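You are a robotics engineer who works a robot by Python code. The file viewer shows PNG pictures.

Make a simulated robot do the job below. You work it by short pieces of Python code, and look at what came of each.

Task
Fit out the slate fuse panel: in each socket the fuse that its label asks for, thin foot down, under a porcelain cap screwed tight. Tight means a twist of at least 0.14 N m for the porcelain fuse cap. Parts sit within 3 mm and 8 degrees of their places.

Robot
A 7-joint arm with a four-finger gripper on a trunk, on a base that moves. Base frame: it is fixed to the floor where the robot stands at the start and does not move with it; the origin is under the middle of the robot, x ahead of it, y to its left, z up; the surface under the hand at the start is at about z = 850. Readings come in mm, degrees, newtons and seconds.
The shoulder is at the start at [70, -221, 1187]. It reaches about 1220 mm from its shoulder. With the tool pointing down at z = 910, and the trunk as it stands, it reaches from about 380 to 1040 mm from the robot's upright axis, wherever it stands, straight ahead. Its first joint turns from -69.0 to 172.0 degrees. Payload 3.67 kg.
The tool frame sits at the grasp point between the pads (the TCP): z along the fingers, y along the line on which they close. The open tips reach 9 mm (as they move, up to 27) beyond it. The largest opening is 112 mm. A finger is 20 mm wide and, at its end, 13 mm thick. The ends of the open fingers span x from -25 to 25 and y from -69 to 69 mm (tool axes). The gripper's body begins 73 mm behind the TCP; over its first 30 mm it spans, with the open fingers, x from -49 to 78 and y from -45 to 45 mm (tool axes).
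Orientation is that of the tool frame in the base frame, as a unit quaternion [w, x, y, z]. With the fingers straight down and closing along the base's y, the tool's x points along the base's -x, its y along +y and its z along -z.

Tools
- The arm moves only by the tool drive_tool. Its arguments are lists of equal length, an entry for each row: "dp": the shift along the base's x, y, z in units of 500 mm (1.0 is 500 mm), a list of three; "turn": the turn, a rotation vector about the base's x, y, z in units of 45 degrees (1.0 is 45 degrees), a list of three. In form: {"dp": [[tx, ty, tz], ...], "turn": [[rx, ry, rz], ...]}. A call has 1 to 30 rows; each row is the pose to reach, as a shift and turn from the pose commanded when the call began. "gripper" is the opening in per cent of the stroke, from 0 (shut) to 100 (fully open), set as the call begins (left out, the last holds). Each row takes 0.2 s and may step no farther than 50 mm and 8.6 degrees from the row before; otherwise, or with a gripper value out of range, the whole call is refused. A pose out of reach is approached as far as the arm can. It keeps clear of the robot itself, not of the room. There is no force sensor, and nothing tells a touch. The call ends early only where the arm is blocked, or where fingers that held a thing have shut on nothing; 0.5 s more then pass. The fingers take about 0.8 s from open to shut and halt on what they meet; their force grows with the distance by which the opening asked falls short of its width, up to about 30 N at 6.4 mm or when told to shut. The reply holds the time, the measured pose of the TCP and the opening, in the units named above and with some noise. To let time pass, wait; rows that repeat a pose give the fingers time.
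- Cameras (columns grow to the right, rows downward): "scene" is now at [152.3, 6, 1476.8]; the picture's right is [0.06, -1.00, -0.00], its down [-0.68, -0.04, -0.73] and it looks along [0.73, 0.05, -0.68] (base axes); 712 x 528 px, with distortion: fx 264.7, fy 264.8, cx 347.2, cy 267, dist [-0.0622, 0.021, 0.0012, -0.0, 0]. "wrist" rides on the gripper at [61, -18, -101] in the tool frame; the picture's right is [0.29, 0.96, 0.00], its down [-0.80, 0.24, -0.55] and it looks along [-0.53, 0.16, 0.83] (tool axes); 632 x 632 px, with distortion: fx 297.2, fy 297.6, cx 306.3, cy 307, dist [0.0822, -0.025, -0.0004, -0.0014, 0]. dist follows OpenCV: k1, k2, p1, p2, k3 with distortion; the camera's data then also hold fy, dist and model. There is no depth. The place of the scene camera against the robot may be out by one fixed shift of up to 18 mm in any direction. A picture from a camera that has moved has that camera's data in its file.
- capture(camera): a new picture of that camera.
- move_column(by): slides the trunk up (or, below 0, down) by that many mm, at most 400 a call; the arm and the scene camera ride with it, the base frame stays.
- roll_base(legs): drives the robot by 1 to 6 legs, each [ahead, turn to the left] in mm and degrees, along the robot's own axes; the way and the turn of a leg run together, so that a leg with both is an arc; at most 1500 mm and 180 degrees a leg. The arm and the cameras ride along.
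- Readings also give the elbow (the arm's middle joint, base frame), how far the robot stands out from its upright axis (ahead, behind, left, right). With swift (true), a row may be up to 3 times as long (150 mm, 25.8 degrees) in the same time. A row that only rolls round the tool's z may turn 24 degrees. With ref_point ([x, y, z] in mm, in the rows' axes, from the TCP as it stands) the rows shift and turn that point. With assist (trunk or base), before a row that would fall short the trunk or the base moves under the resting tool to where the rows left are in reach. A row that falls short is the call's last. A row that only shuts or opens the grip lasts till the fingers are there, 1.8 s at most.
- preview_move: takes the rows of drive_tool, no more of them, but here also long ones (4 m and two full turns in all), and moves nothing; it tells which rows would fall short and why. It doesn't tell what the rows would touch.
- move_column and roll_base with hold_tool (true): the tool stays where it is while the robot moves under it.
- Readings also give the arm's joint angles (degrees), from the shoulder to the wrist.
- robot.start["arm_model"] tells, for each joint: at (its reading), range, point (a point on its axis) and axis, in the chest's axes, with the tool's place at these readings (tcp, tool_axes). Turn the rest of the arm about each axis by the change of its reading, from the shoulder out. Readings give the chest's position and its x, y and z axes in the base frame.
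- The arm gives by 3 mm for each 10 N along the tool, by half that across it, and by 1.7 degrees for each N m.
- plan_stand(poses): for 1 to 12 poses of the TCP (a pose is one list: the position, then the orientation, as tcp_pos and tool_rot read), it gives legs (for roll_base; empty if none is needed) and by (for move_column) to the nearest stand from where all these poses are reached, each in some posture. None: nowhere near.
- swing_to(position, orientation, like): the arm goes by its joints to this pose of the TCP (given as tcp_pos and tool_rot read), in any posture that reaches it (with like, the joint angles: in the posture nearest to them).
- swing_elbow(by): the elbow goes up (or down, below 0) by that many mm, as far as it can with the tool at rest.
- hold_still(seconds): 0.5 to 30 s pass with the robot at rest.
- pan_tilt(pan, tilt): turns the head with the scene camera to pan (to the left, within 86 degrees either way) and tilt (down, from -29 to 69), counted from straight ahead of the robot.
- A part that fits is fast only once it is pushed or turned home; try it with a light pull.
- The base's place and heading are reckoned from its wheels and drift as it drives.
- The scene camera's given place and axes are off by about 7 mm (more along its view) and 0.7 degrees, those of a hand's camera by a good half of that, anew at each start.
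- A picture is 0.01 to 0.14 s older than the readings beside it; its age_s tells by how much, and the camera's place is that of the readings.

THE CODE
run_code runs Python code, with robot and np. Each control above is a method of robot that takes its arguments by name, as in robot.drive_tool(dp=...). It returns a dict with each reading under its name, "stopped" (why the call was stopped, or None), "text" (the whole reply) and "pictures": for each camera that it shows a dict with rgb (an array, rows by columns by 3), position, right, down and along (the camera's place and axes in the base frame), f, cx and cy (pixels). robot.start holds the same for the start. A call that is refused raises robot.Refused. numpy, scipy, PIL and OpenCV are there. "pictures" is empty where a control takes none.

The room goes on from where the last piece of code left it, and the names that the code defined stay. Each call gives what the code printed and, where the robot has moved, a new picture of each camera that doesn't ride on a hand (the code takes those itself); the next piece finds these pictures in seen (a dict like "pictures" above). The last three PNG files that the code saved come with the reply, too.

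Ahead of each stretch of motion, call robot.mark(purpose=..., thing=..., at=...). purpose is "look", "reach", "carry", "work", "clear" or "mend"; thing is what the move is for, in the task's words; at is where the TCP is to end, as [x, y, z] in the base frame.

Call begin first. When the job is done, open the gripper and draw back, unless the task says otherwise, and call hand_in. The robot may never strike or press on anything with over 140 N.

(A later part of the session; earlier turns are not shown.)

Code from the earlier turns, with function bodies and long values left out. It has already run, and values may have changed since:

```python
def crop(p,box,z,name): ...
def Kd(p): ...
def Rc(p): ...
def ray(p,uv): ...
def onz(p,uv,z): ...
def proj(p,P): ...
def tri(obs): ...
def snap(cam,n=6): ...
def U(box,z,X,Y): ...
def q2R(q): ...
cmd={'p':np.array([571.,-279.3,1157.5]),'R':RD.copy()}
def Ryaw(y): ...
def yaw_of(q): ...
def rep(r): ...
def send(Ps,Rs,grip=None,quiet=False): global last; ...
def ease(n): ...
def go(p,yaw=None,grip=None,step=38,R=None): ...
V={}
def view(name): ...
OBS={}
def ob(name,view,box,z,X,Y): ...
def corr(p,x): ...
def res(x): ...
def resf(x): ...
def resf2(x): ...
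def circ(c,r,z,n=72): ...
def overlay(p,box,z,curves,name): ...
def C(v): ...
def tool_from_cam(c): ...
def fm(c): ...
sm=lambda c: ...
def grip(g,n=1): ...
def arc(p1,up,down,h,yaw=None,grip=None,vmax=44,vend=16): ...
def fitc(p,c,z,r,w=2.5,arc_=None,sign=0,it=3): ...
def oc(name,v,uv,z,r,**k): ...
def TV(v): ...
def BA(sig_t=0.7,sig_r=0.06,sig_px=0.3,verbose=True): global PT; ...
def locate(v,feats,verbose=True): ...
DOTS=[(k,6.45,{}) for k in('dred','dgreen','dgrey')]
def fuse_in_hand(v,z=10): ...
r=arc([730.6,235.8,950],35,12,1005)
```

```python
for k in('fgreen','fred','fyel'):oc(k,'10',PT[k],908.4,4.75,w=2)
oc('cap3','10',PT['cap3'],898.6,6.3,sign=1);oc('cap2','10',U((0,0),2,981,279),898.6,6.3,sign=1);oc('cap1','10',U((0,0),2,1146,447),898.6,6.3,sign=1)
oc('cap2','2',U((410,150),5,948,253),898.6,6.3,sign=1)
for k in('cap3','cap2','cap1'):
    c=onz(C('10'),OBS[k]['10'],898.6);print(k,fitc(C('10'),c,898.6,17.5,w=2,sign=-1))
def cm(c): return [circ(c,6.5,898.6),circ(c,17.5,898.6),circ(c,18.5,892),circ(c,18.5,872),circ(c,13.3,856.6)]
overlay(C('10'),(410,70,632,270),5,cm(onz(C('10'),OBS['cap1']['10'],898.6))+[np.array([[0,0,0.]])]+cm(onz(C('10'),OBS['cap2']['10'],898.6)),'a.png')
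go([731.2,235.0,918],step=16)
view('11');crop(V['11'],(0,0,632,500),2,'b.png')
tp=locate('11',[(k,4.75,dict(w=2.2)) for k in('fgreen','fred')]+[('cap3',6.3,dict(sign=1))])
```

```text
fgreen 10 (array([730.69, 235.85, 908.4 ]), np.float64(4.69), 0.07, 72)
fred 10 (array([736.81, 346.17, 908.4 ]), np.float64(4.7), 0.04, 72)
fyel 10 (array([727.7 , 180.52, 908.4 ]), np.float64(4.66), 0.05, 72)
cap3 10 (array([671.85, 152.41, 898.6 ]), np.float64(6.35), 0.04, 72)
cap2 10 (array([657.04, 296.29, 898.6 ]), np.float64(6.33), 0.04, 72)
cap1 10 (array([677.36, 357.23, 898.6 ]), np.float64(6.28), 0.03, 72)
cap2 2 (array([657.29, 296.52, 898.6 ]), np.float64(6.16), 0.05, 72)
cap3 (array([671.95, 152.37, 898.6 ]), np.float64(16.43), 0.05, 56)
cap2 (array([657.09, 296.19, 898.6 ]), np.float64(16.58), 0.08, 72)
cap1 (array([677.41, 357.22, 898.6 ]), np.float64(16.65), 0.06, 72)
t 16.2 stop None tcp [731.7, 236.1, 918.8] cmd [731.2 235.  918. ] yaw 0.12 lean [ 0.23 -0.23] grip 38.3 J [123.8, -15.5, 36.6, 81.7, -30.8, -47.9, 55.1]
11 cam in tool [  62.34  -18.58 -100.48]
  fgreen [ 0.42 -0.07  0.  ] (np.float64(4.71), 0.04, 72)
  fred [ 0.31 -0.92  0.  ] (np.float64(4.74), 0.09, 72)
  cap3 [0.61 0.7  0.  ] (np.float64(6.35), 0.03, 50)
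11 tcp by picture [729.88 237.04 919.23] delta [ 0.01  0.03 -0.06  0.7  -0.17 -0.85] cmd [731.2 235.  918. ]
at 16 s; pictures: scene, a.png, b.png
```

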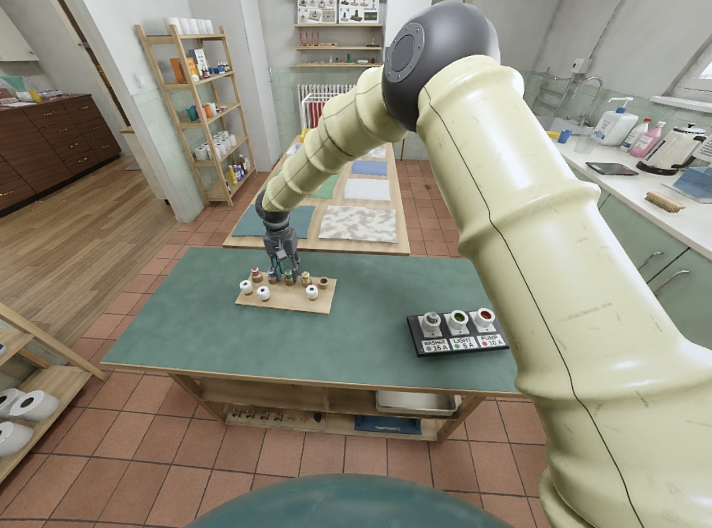

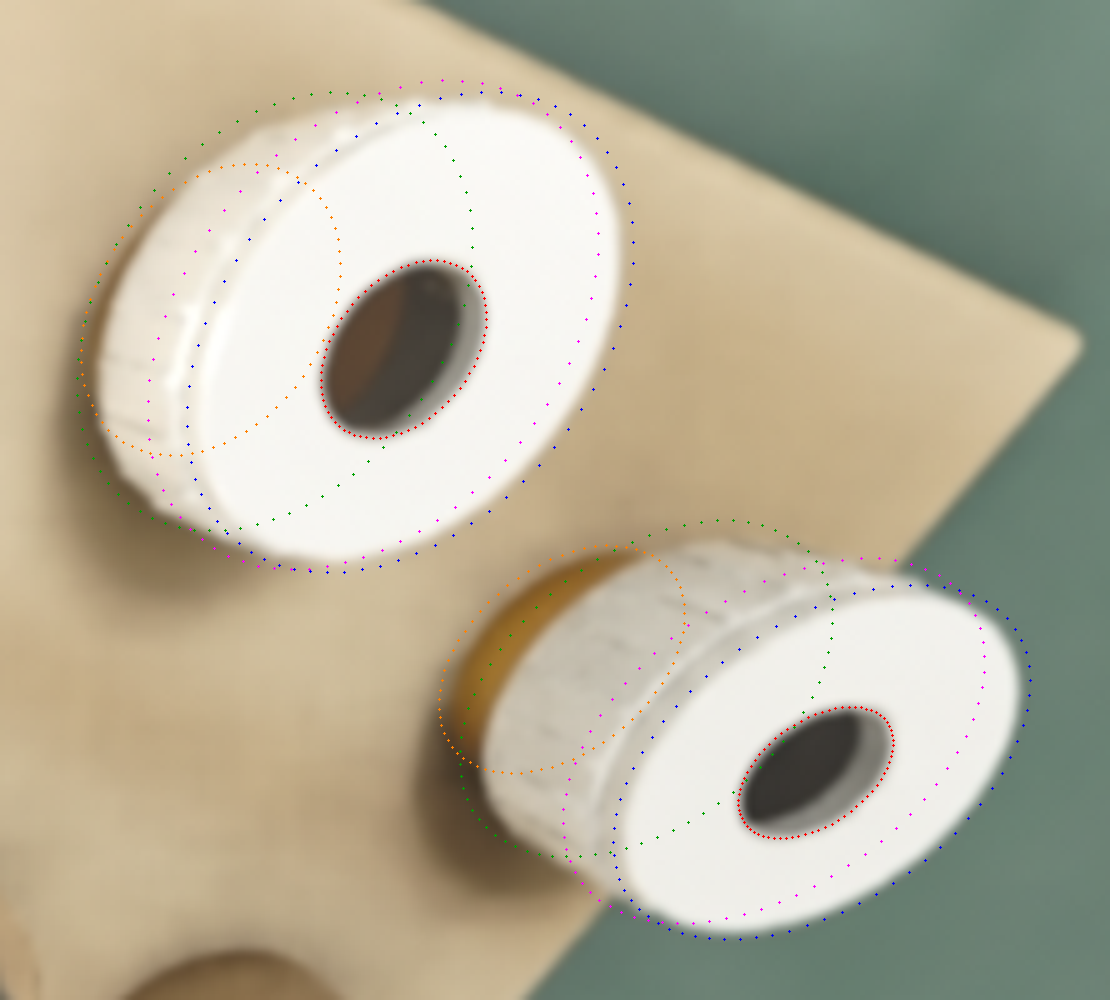

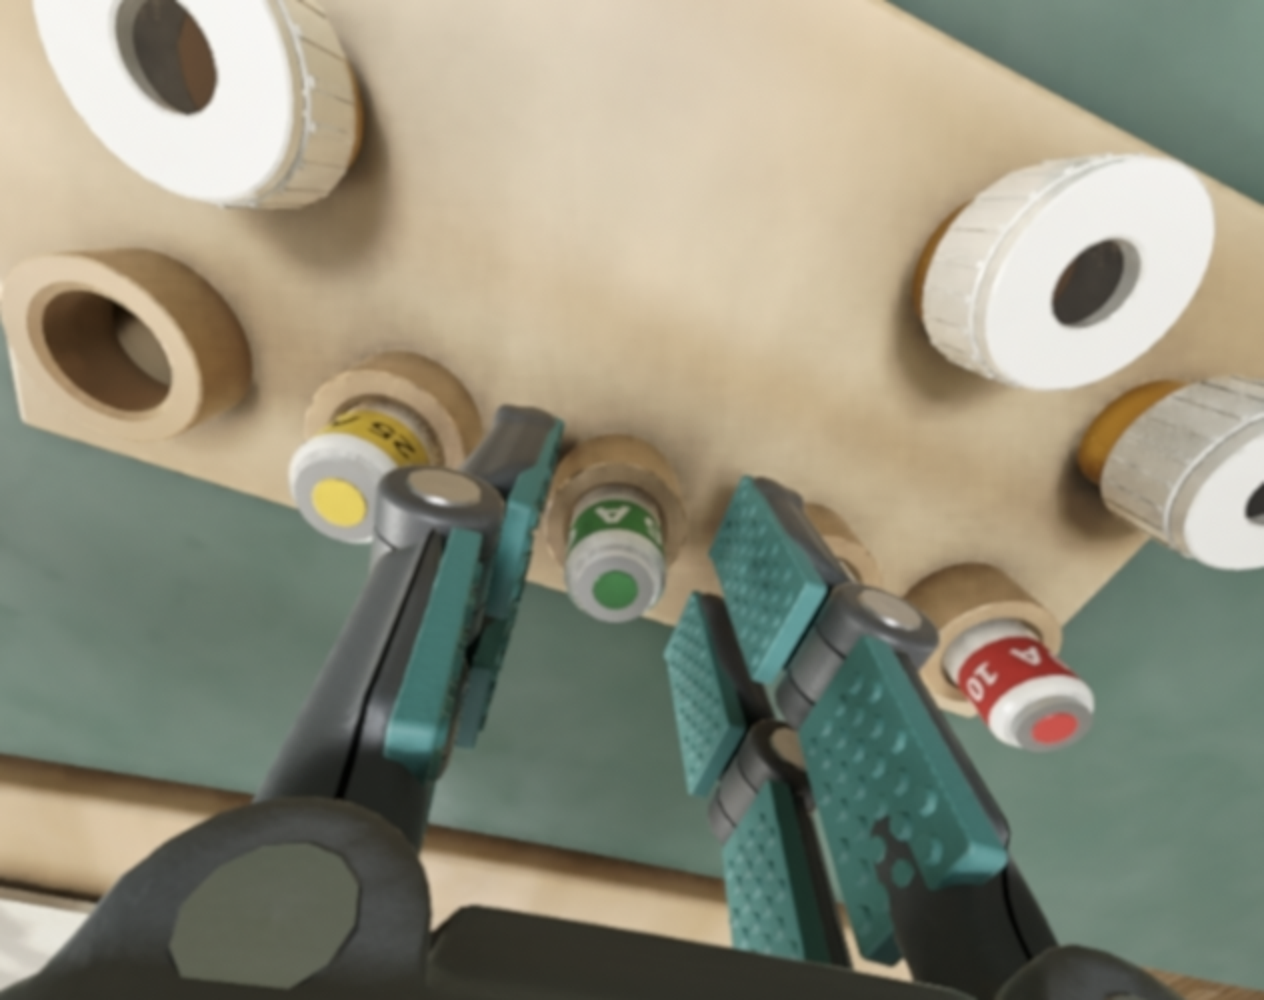

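```python
r=grip(12)
assert 17<r['grip_width']<22
robot.mark(purpose='carry',thing='6 A fuse',at=[593.3,-255.4,940])
arc([593.2,-255.8,985],40,8,1020)
view('12');tp=locate('12',DOTS+[('sred',14,dict(sign=1)),('sgreen',14,dict(sign=1,arc_=(70,215)))])
print(fuse_in_hand('12',10.8))
crop(V['12'],(0,0,632,500),2,'a.png')
overlay(TV('12'),(270,210,360,320),10,[circ((.2,-.6),4.7,10.8),circ((.2,-.6),11,15.8),circ((.2,-.6),11,31.5),circ((.2,-.6),11,45.5),circ((.2,-.6),3,60.5)],'b.png')
```

```text
t 16.9 stop None tcp [731.4, 235.1, 918.3] cmd [731.2 235.  918. ] yaw 0.12 lean [ 0.46 -0.23] grip 19.3 J [124.0, -15.5, 36.5, 81.9, -30.8, -47.7, 55.1]
t 20.6 stop None tcp [590.3, -257.2, 984.6] cmd [ 593.2 -255.8  985. ] yaw 0.11 lean [0.11 0.  ] grip 19.3 J [149.7, 24.0, 10.5, 125.7, -48.5, -35.7, 39.6]
12 cam in tool [  58.94  -19.18 -100.92]
  dred [0.5  0.01 0.  ] (np.float64(6.4), 0.01, 72)
  dgreen [0.61 0.05 0.  ] (np.float64(6.41), 0.01, 72)
  dgrey [0.71 0.1  0.  ] (np.float64(6.44), 0.01, 68)
  sred [0.44 0.14 0.  ] (np.float64(13.92), 0.03, 72)
  sgreen [0.48 0.13 0.  ] (np.float64(13.84), 0.06, 49)
12 tcp by picture [ 592.17 -256.97  984.77] delta [ 0.01  0.03 -0.02  0.51 -0.14 -0.1 ] cmd [ 593.2 -255.8  985. ]
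(array([ 0.03, -0.43, 10.8 ]), np.float64(4.72), 0.04, 72)
at 21 s; pictures: scene, a.png, b.png
```

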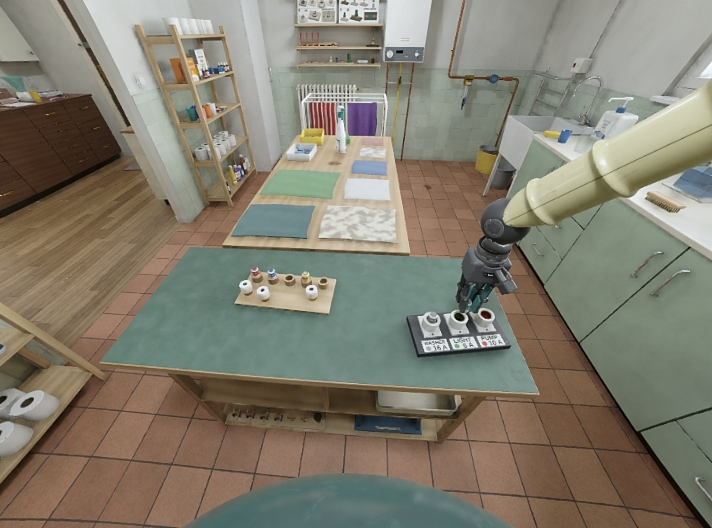

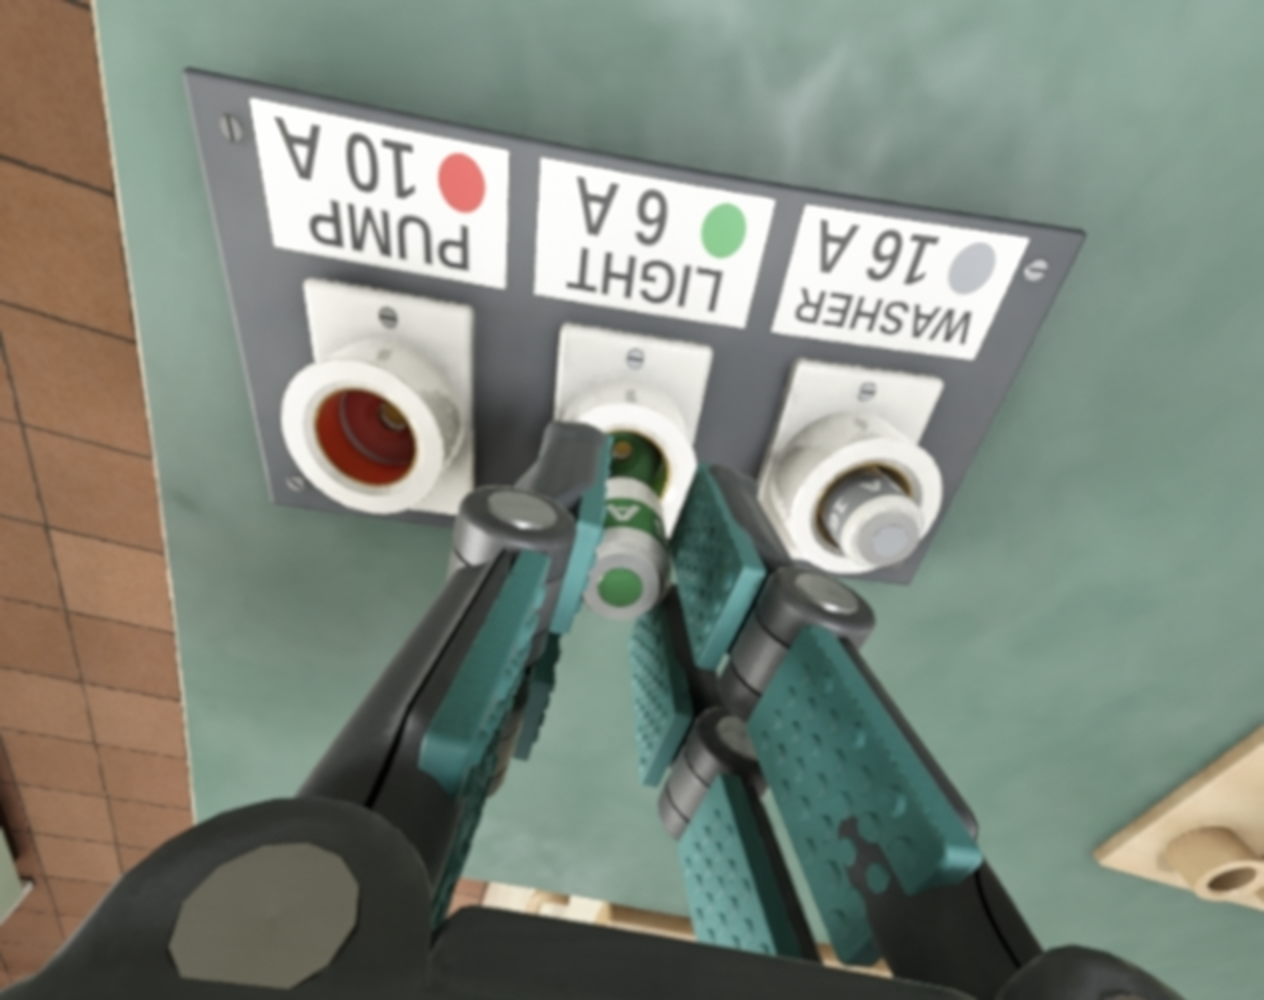

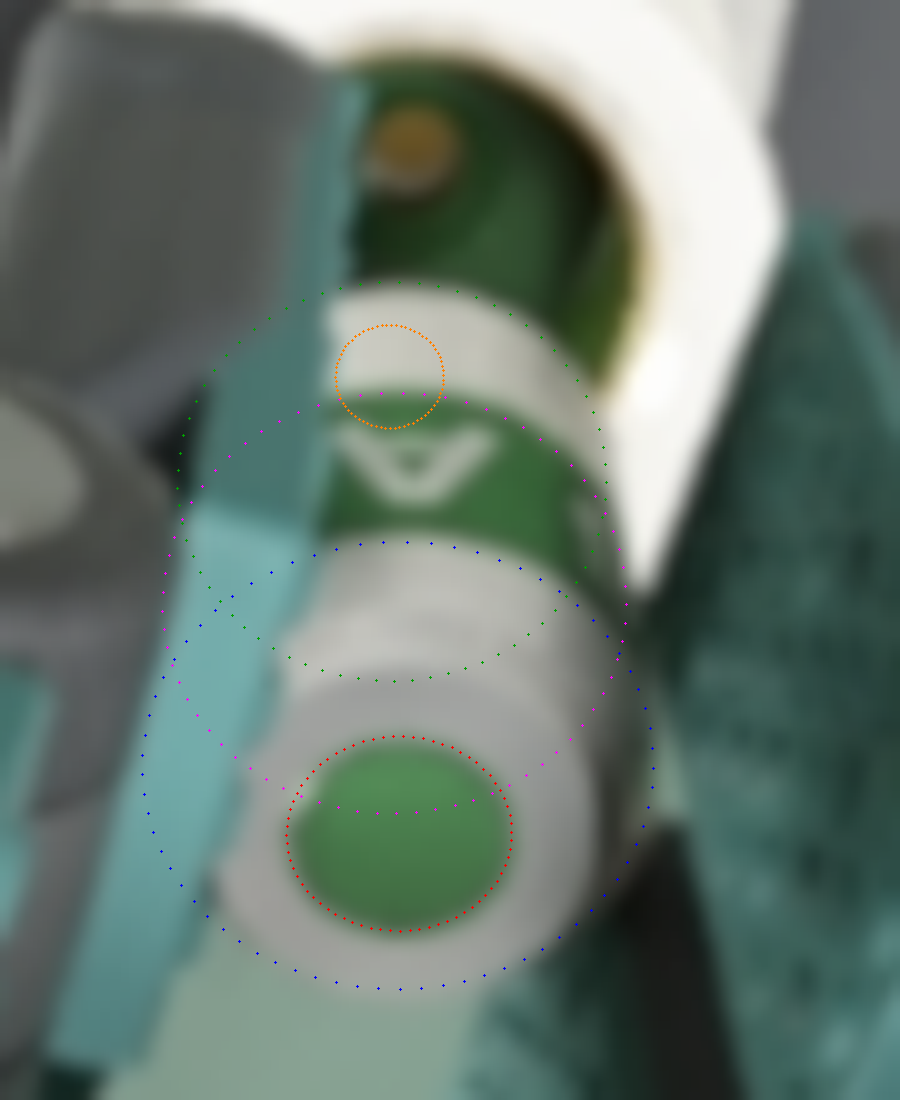

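```python
go([593.4,-255.4,953],step=14)
view('13');tp=locate('13',DOTS+[('sred',14,dict(sign=1))])
e=PT['sgreen'][:2]-tp[:2];print(e)
if np.linalg.norm(e)<1.0:
    go(np.r_[cmd['p'][:2]+e*.7,940.3],step=6)
    view('14');tp=locate('14',DOTS+[('sred',14,dict(sign=1))]);print(fuse_in_hand('14',10.8))
    crop(V['14'],(230,160,410,340),6,'b.png')
```

```text
t 21.6 stop None tcp [592.7, -255.6, 952.7] cmd [ 593.4 -255.4  953. ] yaw 0.00 lean [0.11 0.  ] grip 19.3 J [146.3, 22.6, 9.8, 125.5, -50.7, -32.1, 41.5]
13 cam in tool [  61.6   -19.4  -100.62]
  dred [-0.81  0.78  0.  ] (np.float64(6.47), 0.02, 72)
  dgreen [-0.81  0.84  0.  ] (np.float64(6.5), 0.02, 72)
  dgrey [-0.84  1.    0.  ] (np.float64(6.51), 0.01, 68)
  sred [-0.82  0.92  0.  ] (np.float64(13.96), 0.04, 72)
13 tcp by picture [ 593.22 -256.01  952.47] delta [-0.02 -0.03 -0.01 -0.72 -0.78  0.09] cmd [ 593.4 -255.4  953. ]
[-0.1   0.23]
t 22.5 stop None tcp [593.0, -256.5, 940.1] cmd [ 593.33 -255.24  940.3 ] yaw 0.00 lean [0.11 0.  ] grip 19.3 J [145.1, 22.0, 9.3, 125.4, -51.1, -30.5, 41.9]
14 cam in tool [ 61.6  -18.7  -99.92]
  dred [-0.93  0.7   0.  ] (np.float64(6.46), 0.01, 72)
  dgreen [-0.8   0.37  0.  ] (np.float64(6.47), 0.01, 72)
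  dgrey [-0.65  0.09  0.  ] (np.float64(6.48), 0.01, 67)
  sred [-1.37  0.93  0.  ] (np.float64(13.87), 0.04, 72)
14 tcp by picture [ 593.36 -256.12  939.93] delta [-0.03  0.01 -0.04 -0.75 -0.53 -0.82] cmd [ 593.33 -255.24  940.3 ]
(array([ 0.03, -0.44, 10.8 ]), np.float64(4.72), 0.04, 72)
at 22 s; pictures: scene, b.png
```

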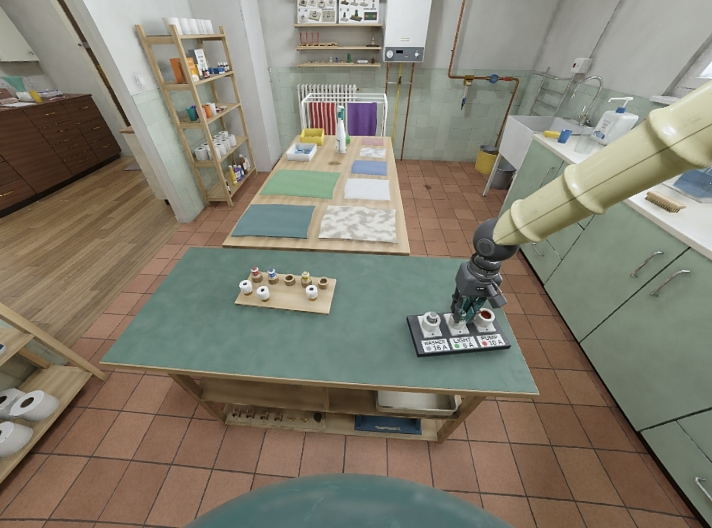

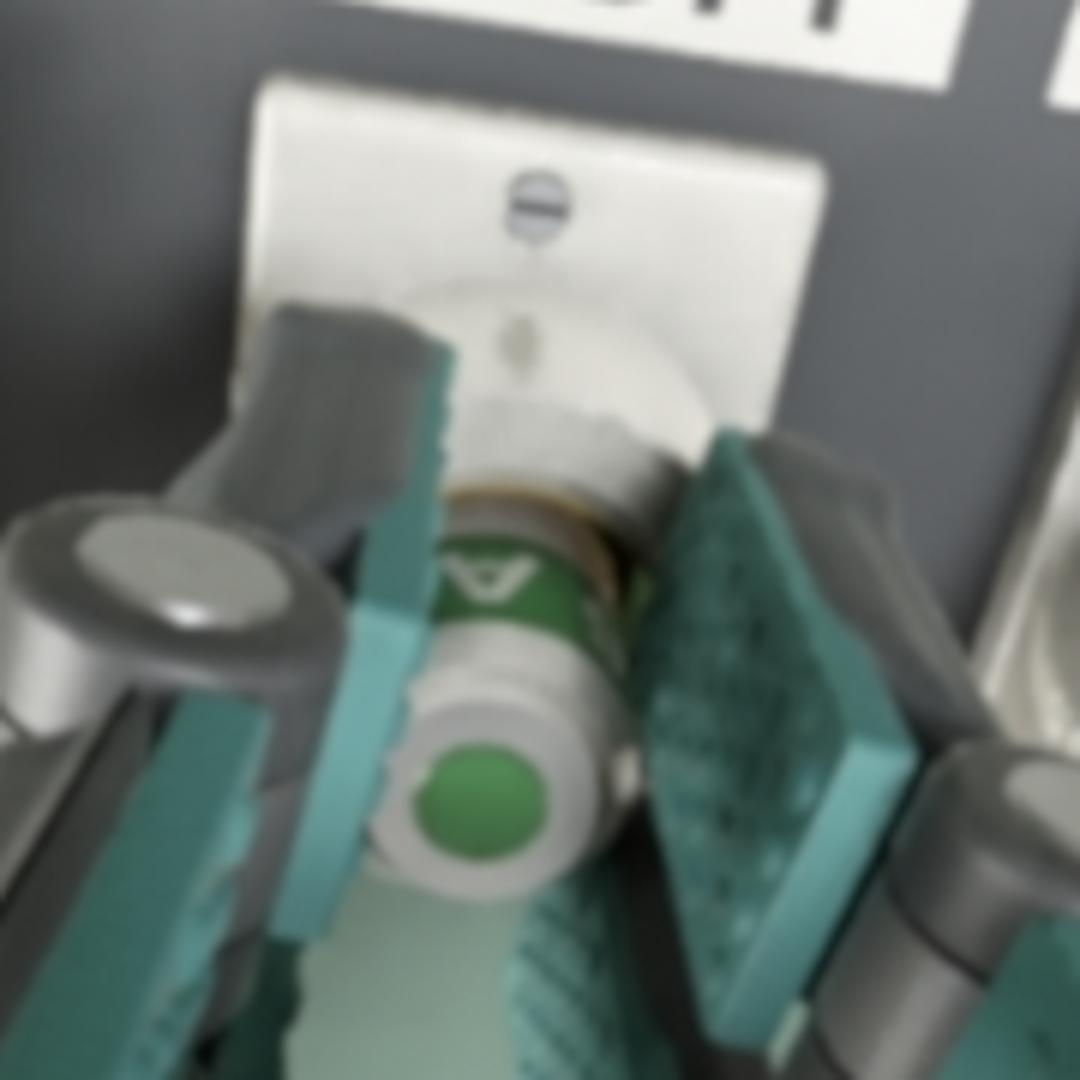

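```python
robot.mark(purpose='clear',thing='6 A fuse',at=list(map(float,cmd['p'])))
grip(34)
view('15');tp=locate('15',DOTS+[('sred',14,dict(sign=1))],False)
o=fitc(C('15'),PT['sgreen'],928.5,4.8,w=1.8);print(o)
crop(V['15'],(230,160,410,340),6,'b.png')
assert np.linalg.norm(o[0][:2]-PT['sgreen'][:2])<2
robot.mark(purpose='reach',thing='10 A fuse',at=[736.9,346.2,918])
r=arc([737.4,345.6,950],35,12,1015);print(r['text'])
view('16');crop(V['16'],(0,0,632,500),2,'a.png')
PT['cap2']=np.array([657.06,296.25,898.6]);PT['cap1']=np.array([677.4,357.22,898.6])
tp=locate('16',[(k,4.75,dict(w=2.5)) for k in('fblue','fred')]+[(k,6.3,dict(sign=1)) for k in('cap1','cap2')])
```

```text
t 23.0 stop None tcp [592.6, -255.3, 940.4] cmd [ 593.33 -255.24  940.3 ] yaw 0.00 lean [0.11 0.  ] grip 38.7 J [145.0, 21.9, 9.3, 125.4, -51.1, -30.5, 41.9]
15 cam in tool [ 60.9  -19.6  -99.82]
15 tcp by picture [ 593.24 -255.44  939.71] delta [-0.02  0.   -0.02 -0.3  -0.27 -0.35] cmd [ 593.33 -255.24  940.3 ]
(array([ 592.49, -255.75,  928.5 ]), np.float64(4.7), 0.04, 72)
t 27.3 stop None tcp [738.6, 347.3, 950.6] cmd [737.4 345.6 950. ] yaw 0.00 lean [0. 0.] grip 38.7 J [115.5, -18.6, 49.2, 66.2, -42.3, -62.0, 62.8]
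clock: 27.3
tcp_pos: [738.6, 347.3, 950.6]
tool_rot: [0.0, 0.0, 1.0, 0.0]
grip_width: 38.7
joint angles: [115.5, -18.6, 49.2, 66.2, -42.3, -62.0, 62.8]
elbow: [520.0, -30.3, 1373.7]
joints allow a turn about the tool's z of: [20.0, -240.0]
trunk travel left (down, up): [-635.0, 205.0]
robot x, y, heading: [-1.7, -0.2, 0.1]
stands out: [801.0, 280.0, 412.0, 307.0]
chest position: [0.7, 0.1, 1187.5]
chest axes: [[1.0, 0.0, -0.0003], [0.0, 1.0, 0.0003], [0.0003, -0.0003, 1.0]]
head pan, tilt: [3.6, 42.7]
16 cam in tool [  62.2  -18.9 -101.3]
  fblue [-1.4  -0.17  0.  ] (np.float64(4.67), 0.03, 72)
  fred [-1.18 -0.74  0.  ] (np.float64(4.53), 0.05, 72)
  cap1 [-0.47 -0.51  0.  ] (np.float64(6.24), 0.02, 72)
  cap2 [-0.47  0.33  0.  ] (np.float64(6.28), 0.01, 34)
16 tcp by picture [738.11 348.35 952.61] delta [ 0.01  0.06 -0.22 -0.55  0.39 -1.66] cmd [737.4 345.6 950. ]
at 27 s; pictures: scene, b.png, a.png
```

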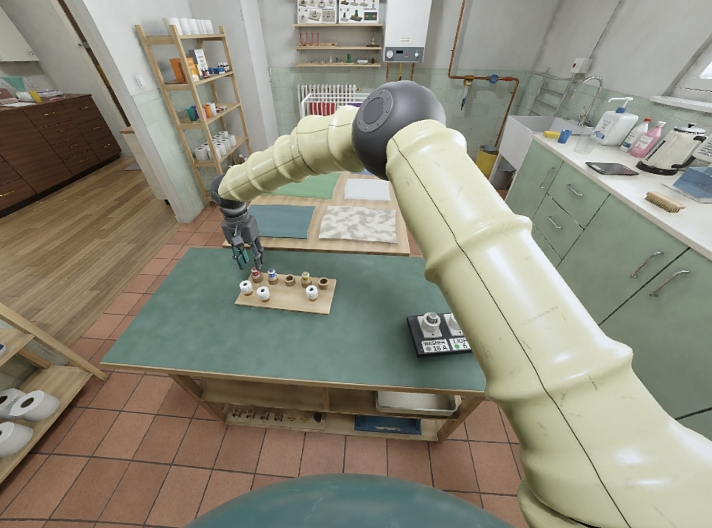

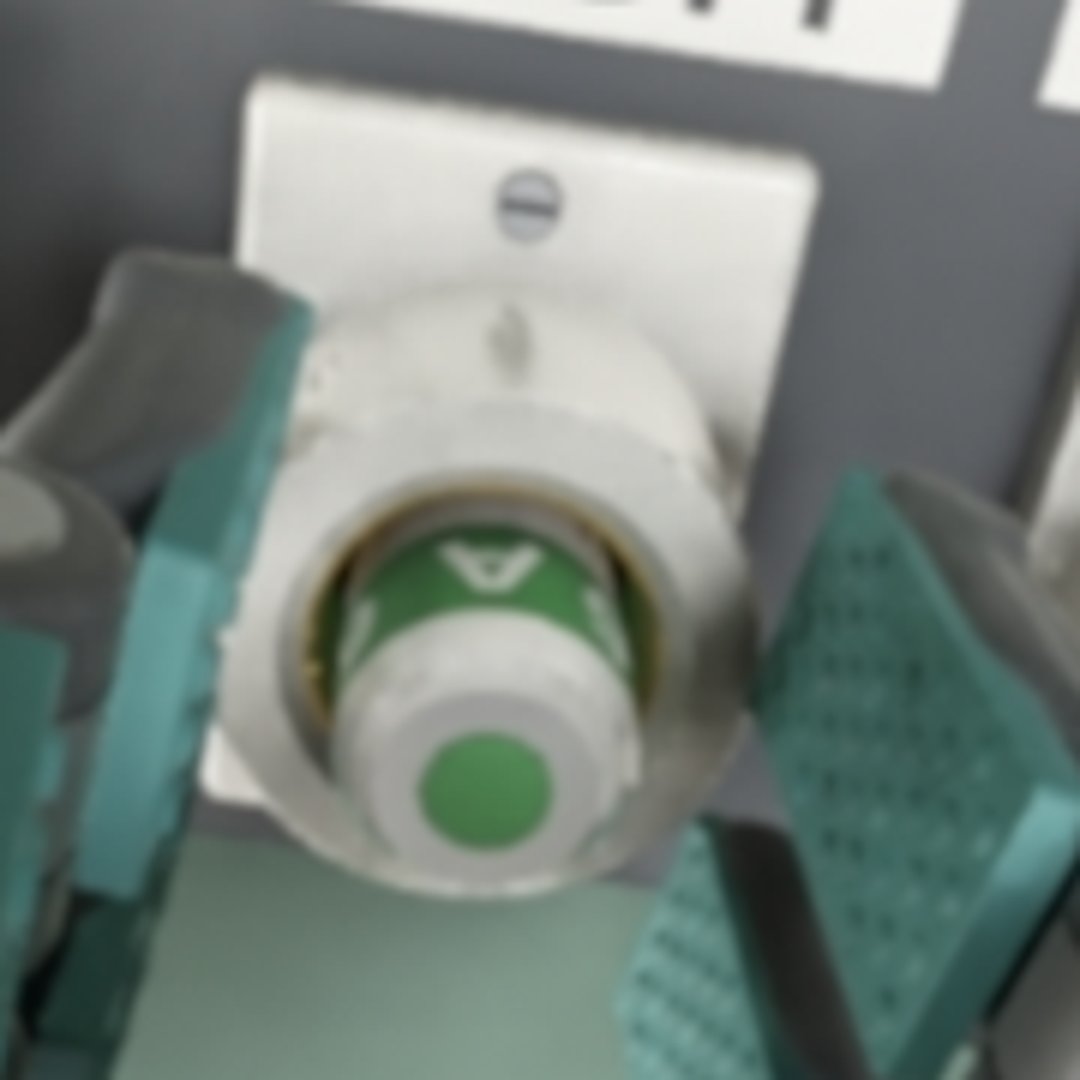

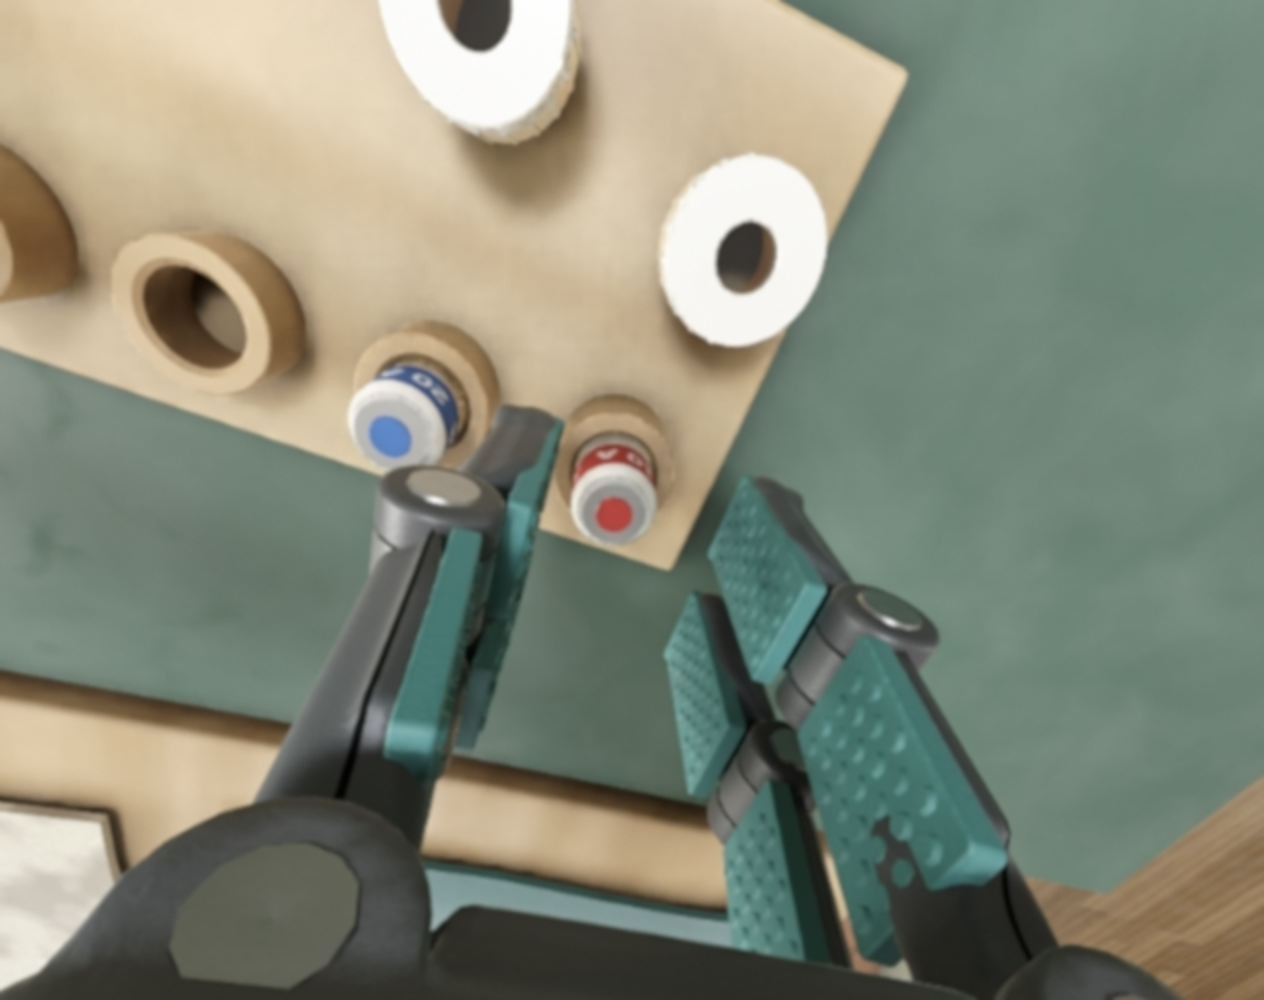

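```python
go([737.0,344.3,916.8],step=16)
view('17');tp=locate('17',[(k,4.75,dict(w=2.5)) for k in('fblue','fred')]+[(k,6.3,dict(sign=1)) for k in('cap1',)])
e=PT['fred'][:2]+[.1,.4]-tp[:2];print(e)
assert np.linalg.norm(e)<1.5 and 916.5<tp[2]<921
r=grip(12)
assert 17<r['grip_width']<22
robot.mark(purpose='carry',thing='10 A fuse',at=[604.8,-330,940])
arc([605,-329.7,985],40,12,1035)
view('18');tp=locate('18',DOTS+[('sred',14,dict(sign=1,arc_=(70,215)))])
print(fuse_in_hand('18',10.8))
crop(V['18'],(0,0,632,500),2,'a.png')
overlay(TV('18'),(270,210,360,320),10,[circ((.2,-.6),4.7,10.8),circ((.2,-.6),11,15.8),circ((.2,-.6),11,31.5),circ((.2,-.6),11,45.5),circ((.2,-.6),3,60.5)],'b.png')
```

```text
t 28.5 stop None tcp [738.1, 342.3, 917.3] cmd [737.  344.3 916.8] yaw 0.11 lean [0.11 0.  ] grip 38.7 J [112.9, -18.3, 48.8, 66.8, -45.0, -60.2, 64.0]
17 cam in tool [  62.73  -17.17 -100.73]
  fblue [0.   0.45 0.  ] (np.float64(4.72), 0.07, 72)
  fred [0.22 0.21 0.  ] (np.float64(4.63), 0.04, 72)
  cap1 [0.47 0.45 0.  ] (np.float64(6.34), 0.02, 72)
17 tcp by picture [736.16 344.49 917.48] delta [ 0.    0.03 -0.13  0.39 -0.37 -0.35] cmd [737.  344.3 916.8]
[0.86 2.17]
Traceback (most recent call last):
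  File "code27", line 5, in <module>
    assert np.linalg.norm(e)<1.5 and 916.5<tp[2]<921
           ^^^^^^^^^^^^^^^^^^^^^^^^^^^^^^^^^^^^^^^^^
AssertionError
at 29 s; pictures: scene
```

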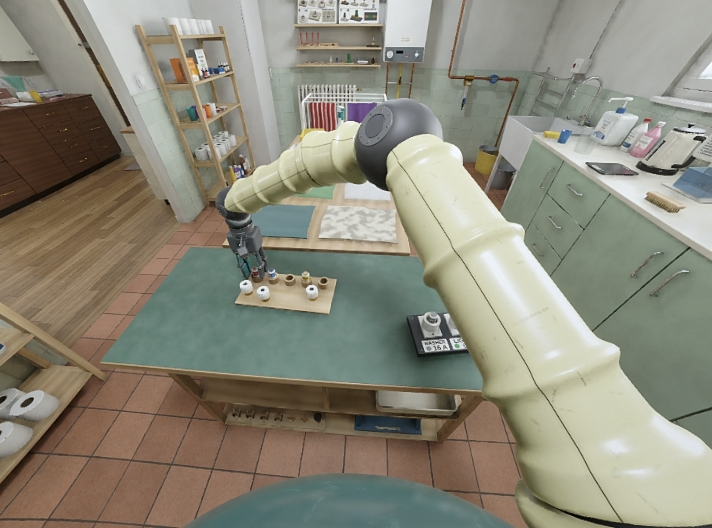

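```python
go(cmd['p']+[.7,1.9,1.0])
r=grip(12)
assert 17<r['grip_width']<22
robot.mark(purpose='carry',thing='10 A fuse',at=[604.8,-330,940])
arc([605,-329.7,985],40,12,1035)
view('18');tp=locate('18',DOTS+[('sred',14,dict(sign=1,arc_=(70,215)))])
print(fuse_in_hand('18',10.8))
crop(V['18'],(0,0,632,500),2,'a.png')
overlay(TV('18'),(270,210,360,320),10,[circ((.2,-.6),4.7,10.8),circ((.2,-.6),11,15.8),circ((.2,-.6),11,31.5),circ((.2,-.6),11,45.5),circ((.2,-.6),3,60.5)],'b.png')
```

```text
t 29.0 stop None tcp [738.0, 344.8, 918.3] cmd [737.7 346.2 917.8] yaw 0.11 lean [0.11 0.  ] grip 38.7 J [112.9, -18.5, 48.9, 66.5, -44.9, -60.5, 64.0]
t 29.8 stop None tcp [738.4, 344.8, 918.0] cmd [737.7 346.2 917.8] yaw 0.11 lean [0. 0.] grip 19.2 J [112.9, -18.5, 48.9, 66.4, -44.8, -60.5, 63.9]
t 35.0 stop None tcp [603.7, -329.6, 983.3] cmd [ 605.  -329.7  985. ] yaw 0.11 lean [0. 0.] grip 19.2 J [146.3, 46.6, 19.3, 122.6, -68.0, -54.5, 45.7]
18 cam in tool [  60.04  -18.68 -102.  ]
  dred [-0.45  0.77  0.  ] (np.float64(6.42), 0.01, 72)
  dgreen [-0.48  1.2   0.  ] (np.float64(6.43), 0.02, 72)
  dgrey [-0.49  1.7   0.  ] (np.float64(6.49), 0.02, 68)
  sred [-0.19  1.04  0.  ] (np.float64(13.88), 0.05, 49)
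18 tcp by picture [ 605.27 -329.38  983.61] delta [ 0.   -0.03 -0.02 -0.38 -0.69  0.78] cmd [ 605.  -329.7  985. ]
(array([-0.42, -0.14, 10.8 ]), np.float64(4.69), 0.04, 72)
at 35 s; pictures: scene, a.png, b.png
```

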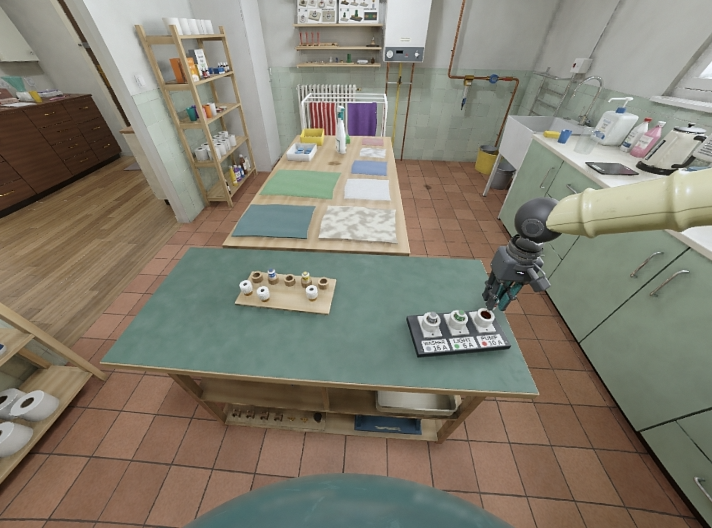

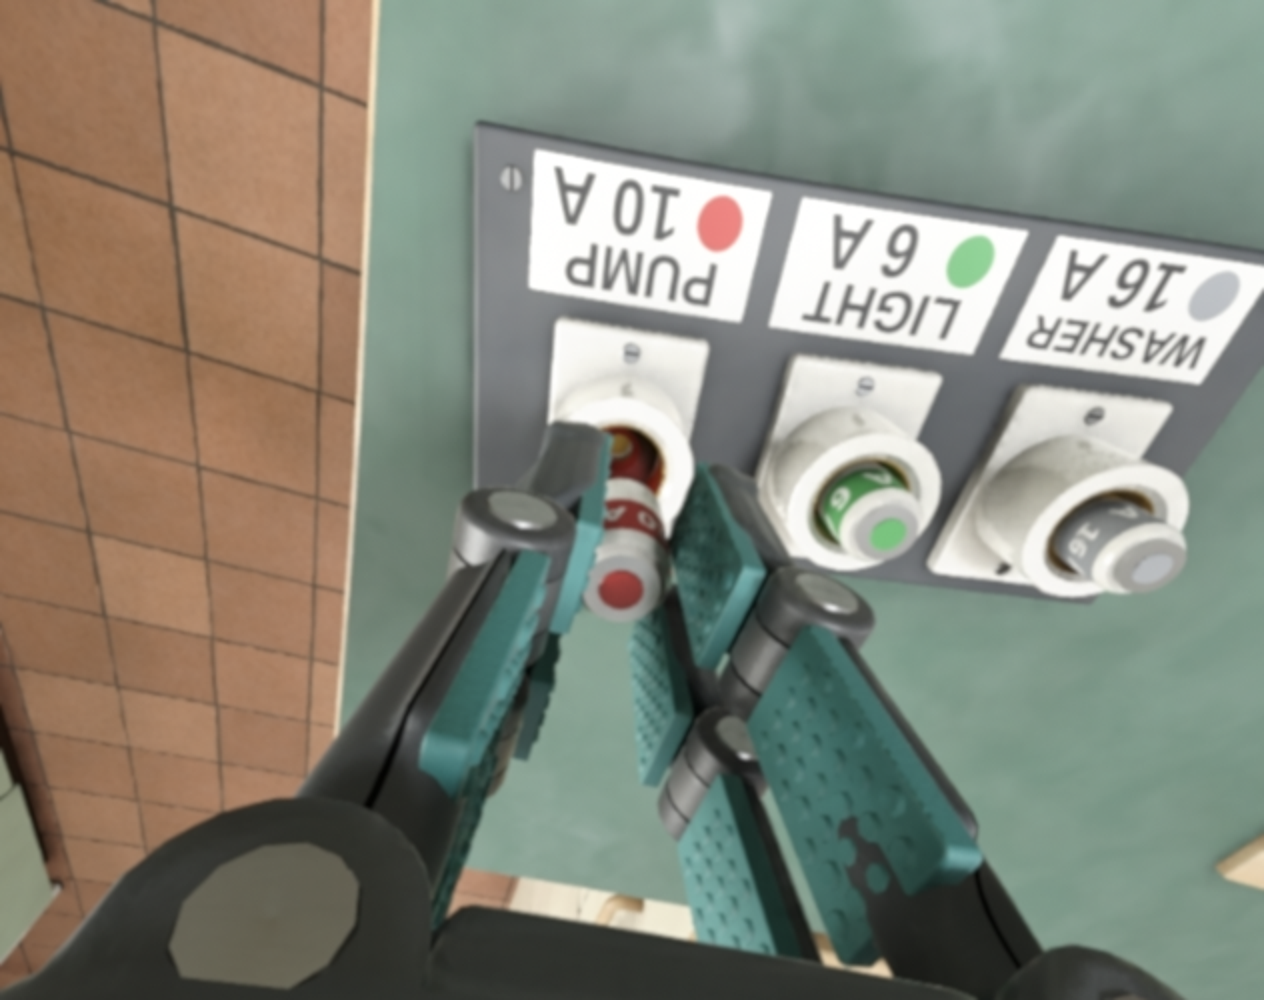

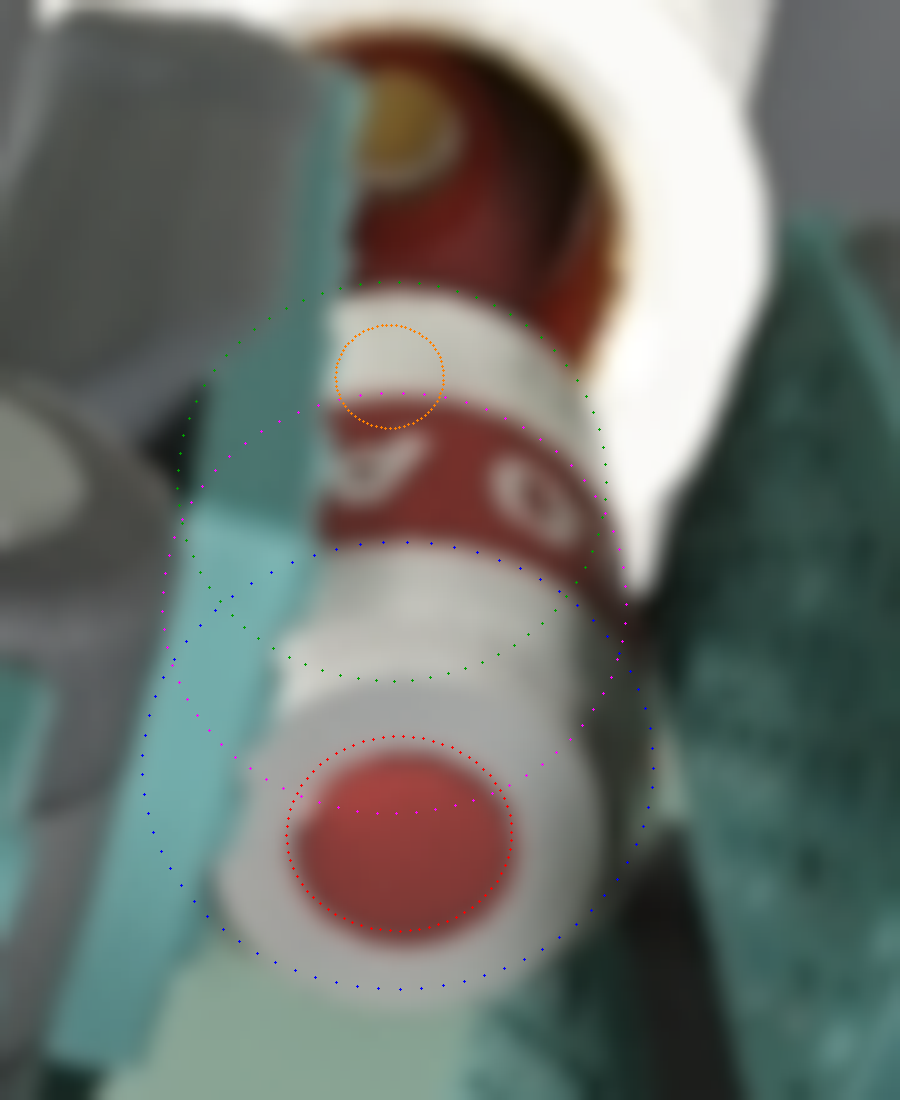

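```python
go([604.8,-329.9,953],step=14)
view('19');tp=locate('19',DOTS)
e=PT['sred'][:2]+[.1,.2]-tp[:2];print(e)
if np.linalg.norm(e)<1.1:
    go(np.r_[cmd['p'][:2]+e*.7,939.3+np.clip(953-tp[2],0,1.5)],step=6)
    view('20');tp=locate('20',DOTS);print(fuse_in_hand('20',10.8))
    crop(V['20'],(230,160,410,340),6,'b.png')
print(last['text'])
```

```text
t 36.5 stop None tcp [605.4, -329.2, 952.3] cmd [ 604.8 -329.9  953. ] yaw 0.11 lean [0. 0.] grip 19.2 J [143.2, 46.0, 18.7, 122.6, -70.5, -51.5, 47.2]
19 cam in tool [  61.94  -19.58 -100.9 ]
  dred [-0.38 -0.12  0.  ] (np.float64(6.49), 0.02, 72)
  dgreen [-0.33  0.07  0.  ] (np.float64(6.48), 0.02, 72)
dgrey failed
19 tcp by picture [ 605.16 -329.18  952.05] delta [-0.01  0.01 -0.02 -0.33  0.16  0.3 ] cmd [ 604.8 -329.9  953. ]
[-0.3  -0.61]
t 37.4 stop None tcp [603.5, -328.9, 939.0] cmd [ 604.59 -330.33  940.25] yaw 0.11 lean [0.11 0.  ] grip 19.2 J [142.1, 45.4, 18.2, 122.7, -71.5, -50.1, 48.1]
20 cam in tool [  60.33  -18.38 -101.12]
  dred [-0.17  0.31  0.  ] (np.float64(6.44), 0.01, 72)
  dgreen [-0.17  0.12  0.  ] (np.float64(6.44), 0.01, 72)
dgrey failed
20 tcp by picture [ 604.6  -328.34  939.51] delta [-0.   -0.01  0.01 -0.17 -0.35 -0.32] cmd [ 604.59 -330.33  940.25]
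(array([-0.42, -0.15, 10.8 ]), np.float64(4.69), 0.04, 72)
clock: 37.4
tcp_pos: [603.5, -328.9, 939.0]
tool_rot: [0.001, -0.001, 1.0, 0.0]
grip_width: 19.2
joint angles: [142.1, 45.4, 18.2, 122.7, -71.5, -50.1, 48.1]
elbow: [326.8, -581.6, 1460.6]
joints allow a turn about the tool's z of: [230.0, -220.0]
trunk travel left (down, up): [-635.0, 205.0]
robot x, y, heading: [-1.7, -0.2, 0.1]
stands out: [673.0, 280.0, 300.0, 682.0]
chest position: [0.1, -1.0, 1187.9]
chest axes: [[1.0, -0.0001, -0.0003], [0.0001, 1.0, 0.0006], [0.0003, -0.0006, 1.0]]
head pan, tilt: [3.6, 42.7]
at 37 s; pictures: scene, b.png
```

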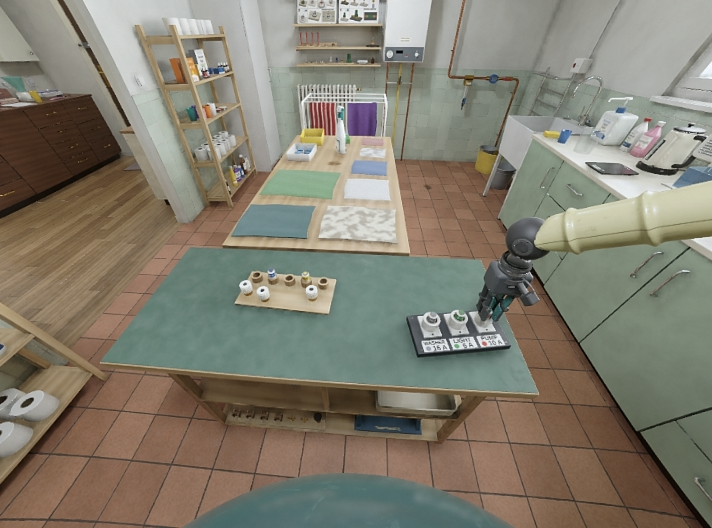

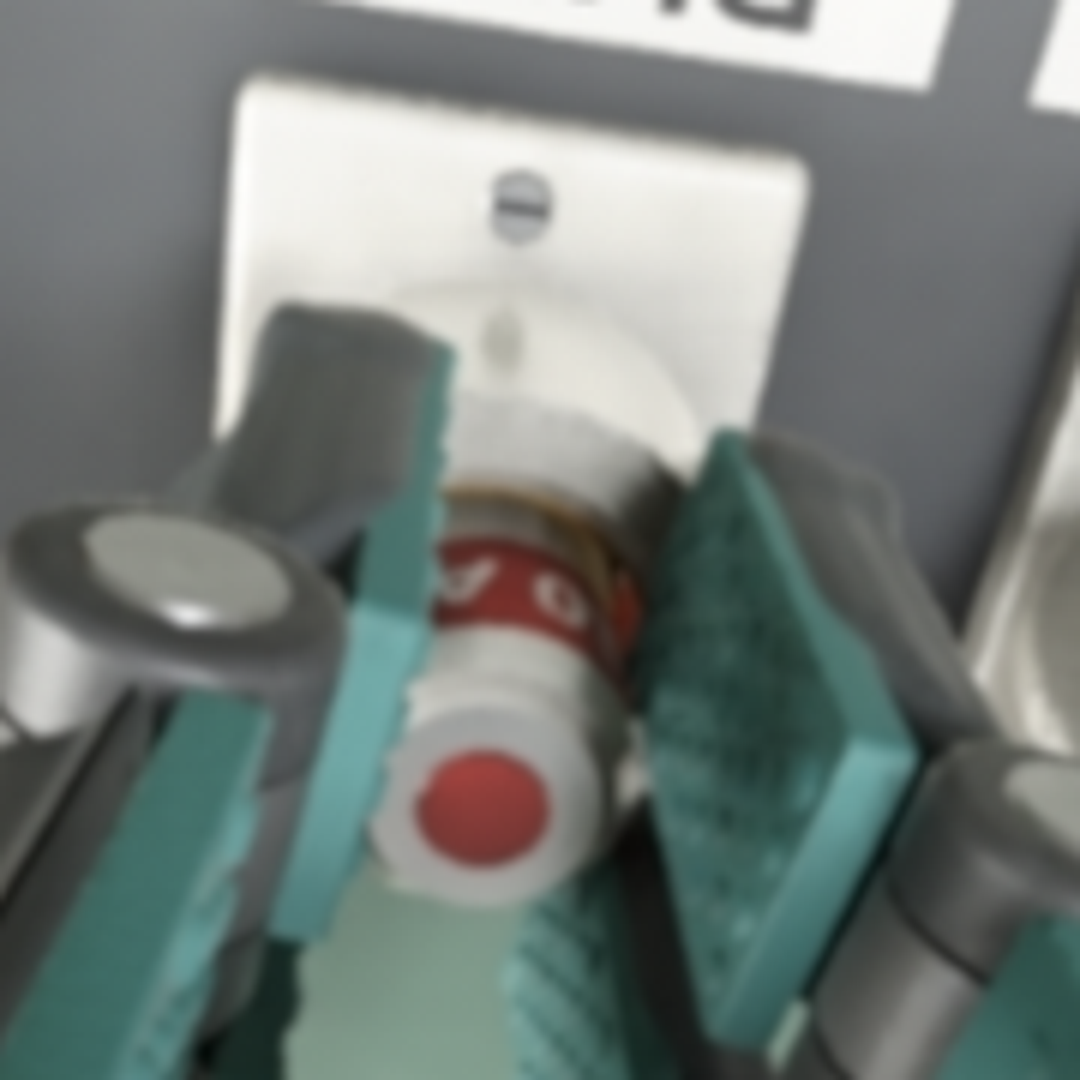

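```python
robot.mark(purpose='clear',thing='10 A fuse',at=list(map(float,cmd['p'])))
grip(46)
view('21');tp=locate('21',DOTS[:2],False)
o=fitc(C('21'),PT['sred'],928.5,4.8,w=2.2);print(o)
crop(V['21'],(230,160,410,340),6,'b.png')
assert np.linalg.norm(o[0][:2]-PT['sred'][:2])<2
robot.mark(purpose='reach',thing='porcelain cap',at=[671.9,152.3,907.6])
r=arc([672.3,152,942],40,12,1020)
view('22');crop(V['22'],(0,0,632,500),2,'a.png')
tp=locate('22',[(k,4.75,dict(w=2.5)) for k in('fblue',)]+[(k,6.3,dict(sign=1)) for k in('cap3','cap2')])
```

```text
t 38.2 stop None tcp [604.4, -328.1, 939.3] cmd [ 604.59 -330.33  940.25] yaw 0.11 lean [0.11 0.  ] grip 51.4 J [142.0, 45.3, 18.3, 122.7, -71.5, -50.0, 48.1]
21 cam in tool [  61.14  -18.78 -100.32]
21 tcp by picture [ 604.7  -327.82  939.06] delta [-0.   -0.01  0.01 -0.18 -0.31 -0.37] cmd [ 604.59 -330.33  940.25]
(array([ 604.34, -329.19,  928.5 ]), np.float64(4.64), 0.02, 72)
t 42.1 stop None tcp [672.4, 151.3, 939.6] cmd [672.3 152.  942. ] yaw 0.11 lean [0.11 0.  ] grip 51.4 J [124.3, -0.4, 45.6, 98.4, -51.4, -49.1, 69.5]
22 cam in tool [  61.54  -18.48 -100.92]
  fblue [ 1.46 -4.46  0.  ] (np.float64(4.34), 0.66, 67)
  cap3 [-1.26 -0.09  0.  ] (np.float64(6.18), 0.07, 72)
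  cap2 [-1.06 -1.52  0.  ] (np.float64(6.16), 0.09, 72)
22 tcp by picture [672.79 151.84 940.9 ] delta [-0.02  0.01 -0.01 -0.62 -0.14 -1.31] cmd [672.3 152.  942. ]
at 42 s; pictures: scene, b.png, a.png
```

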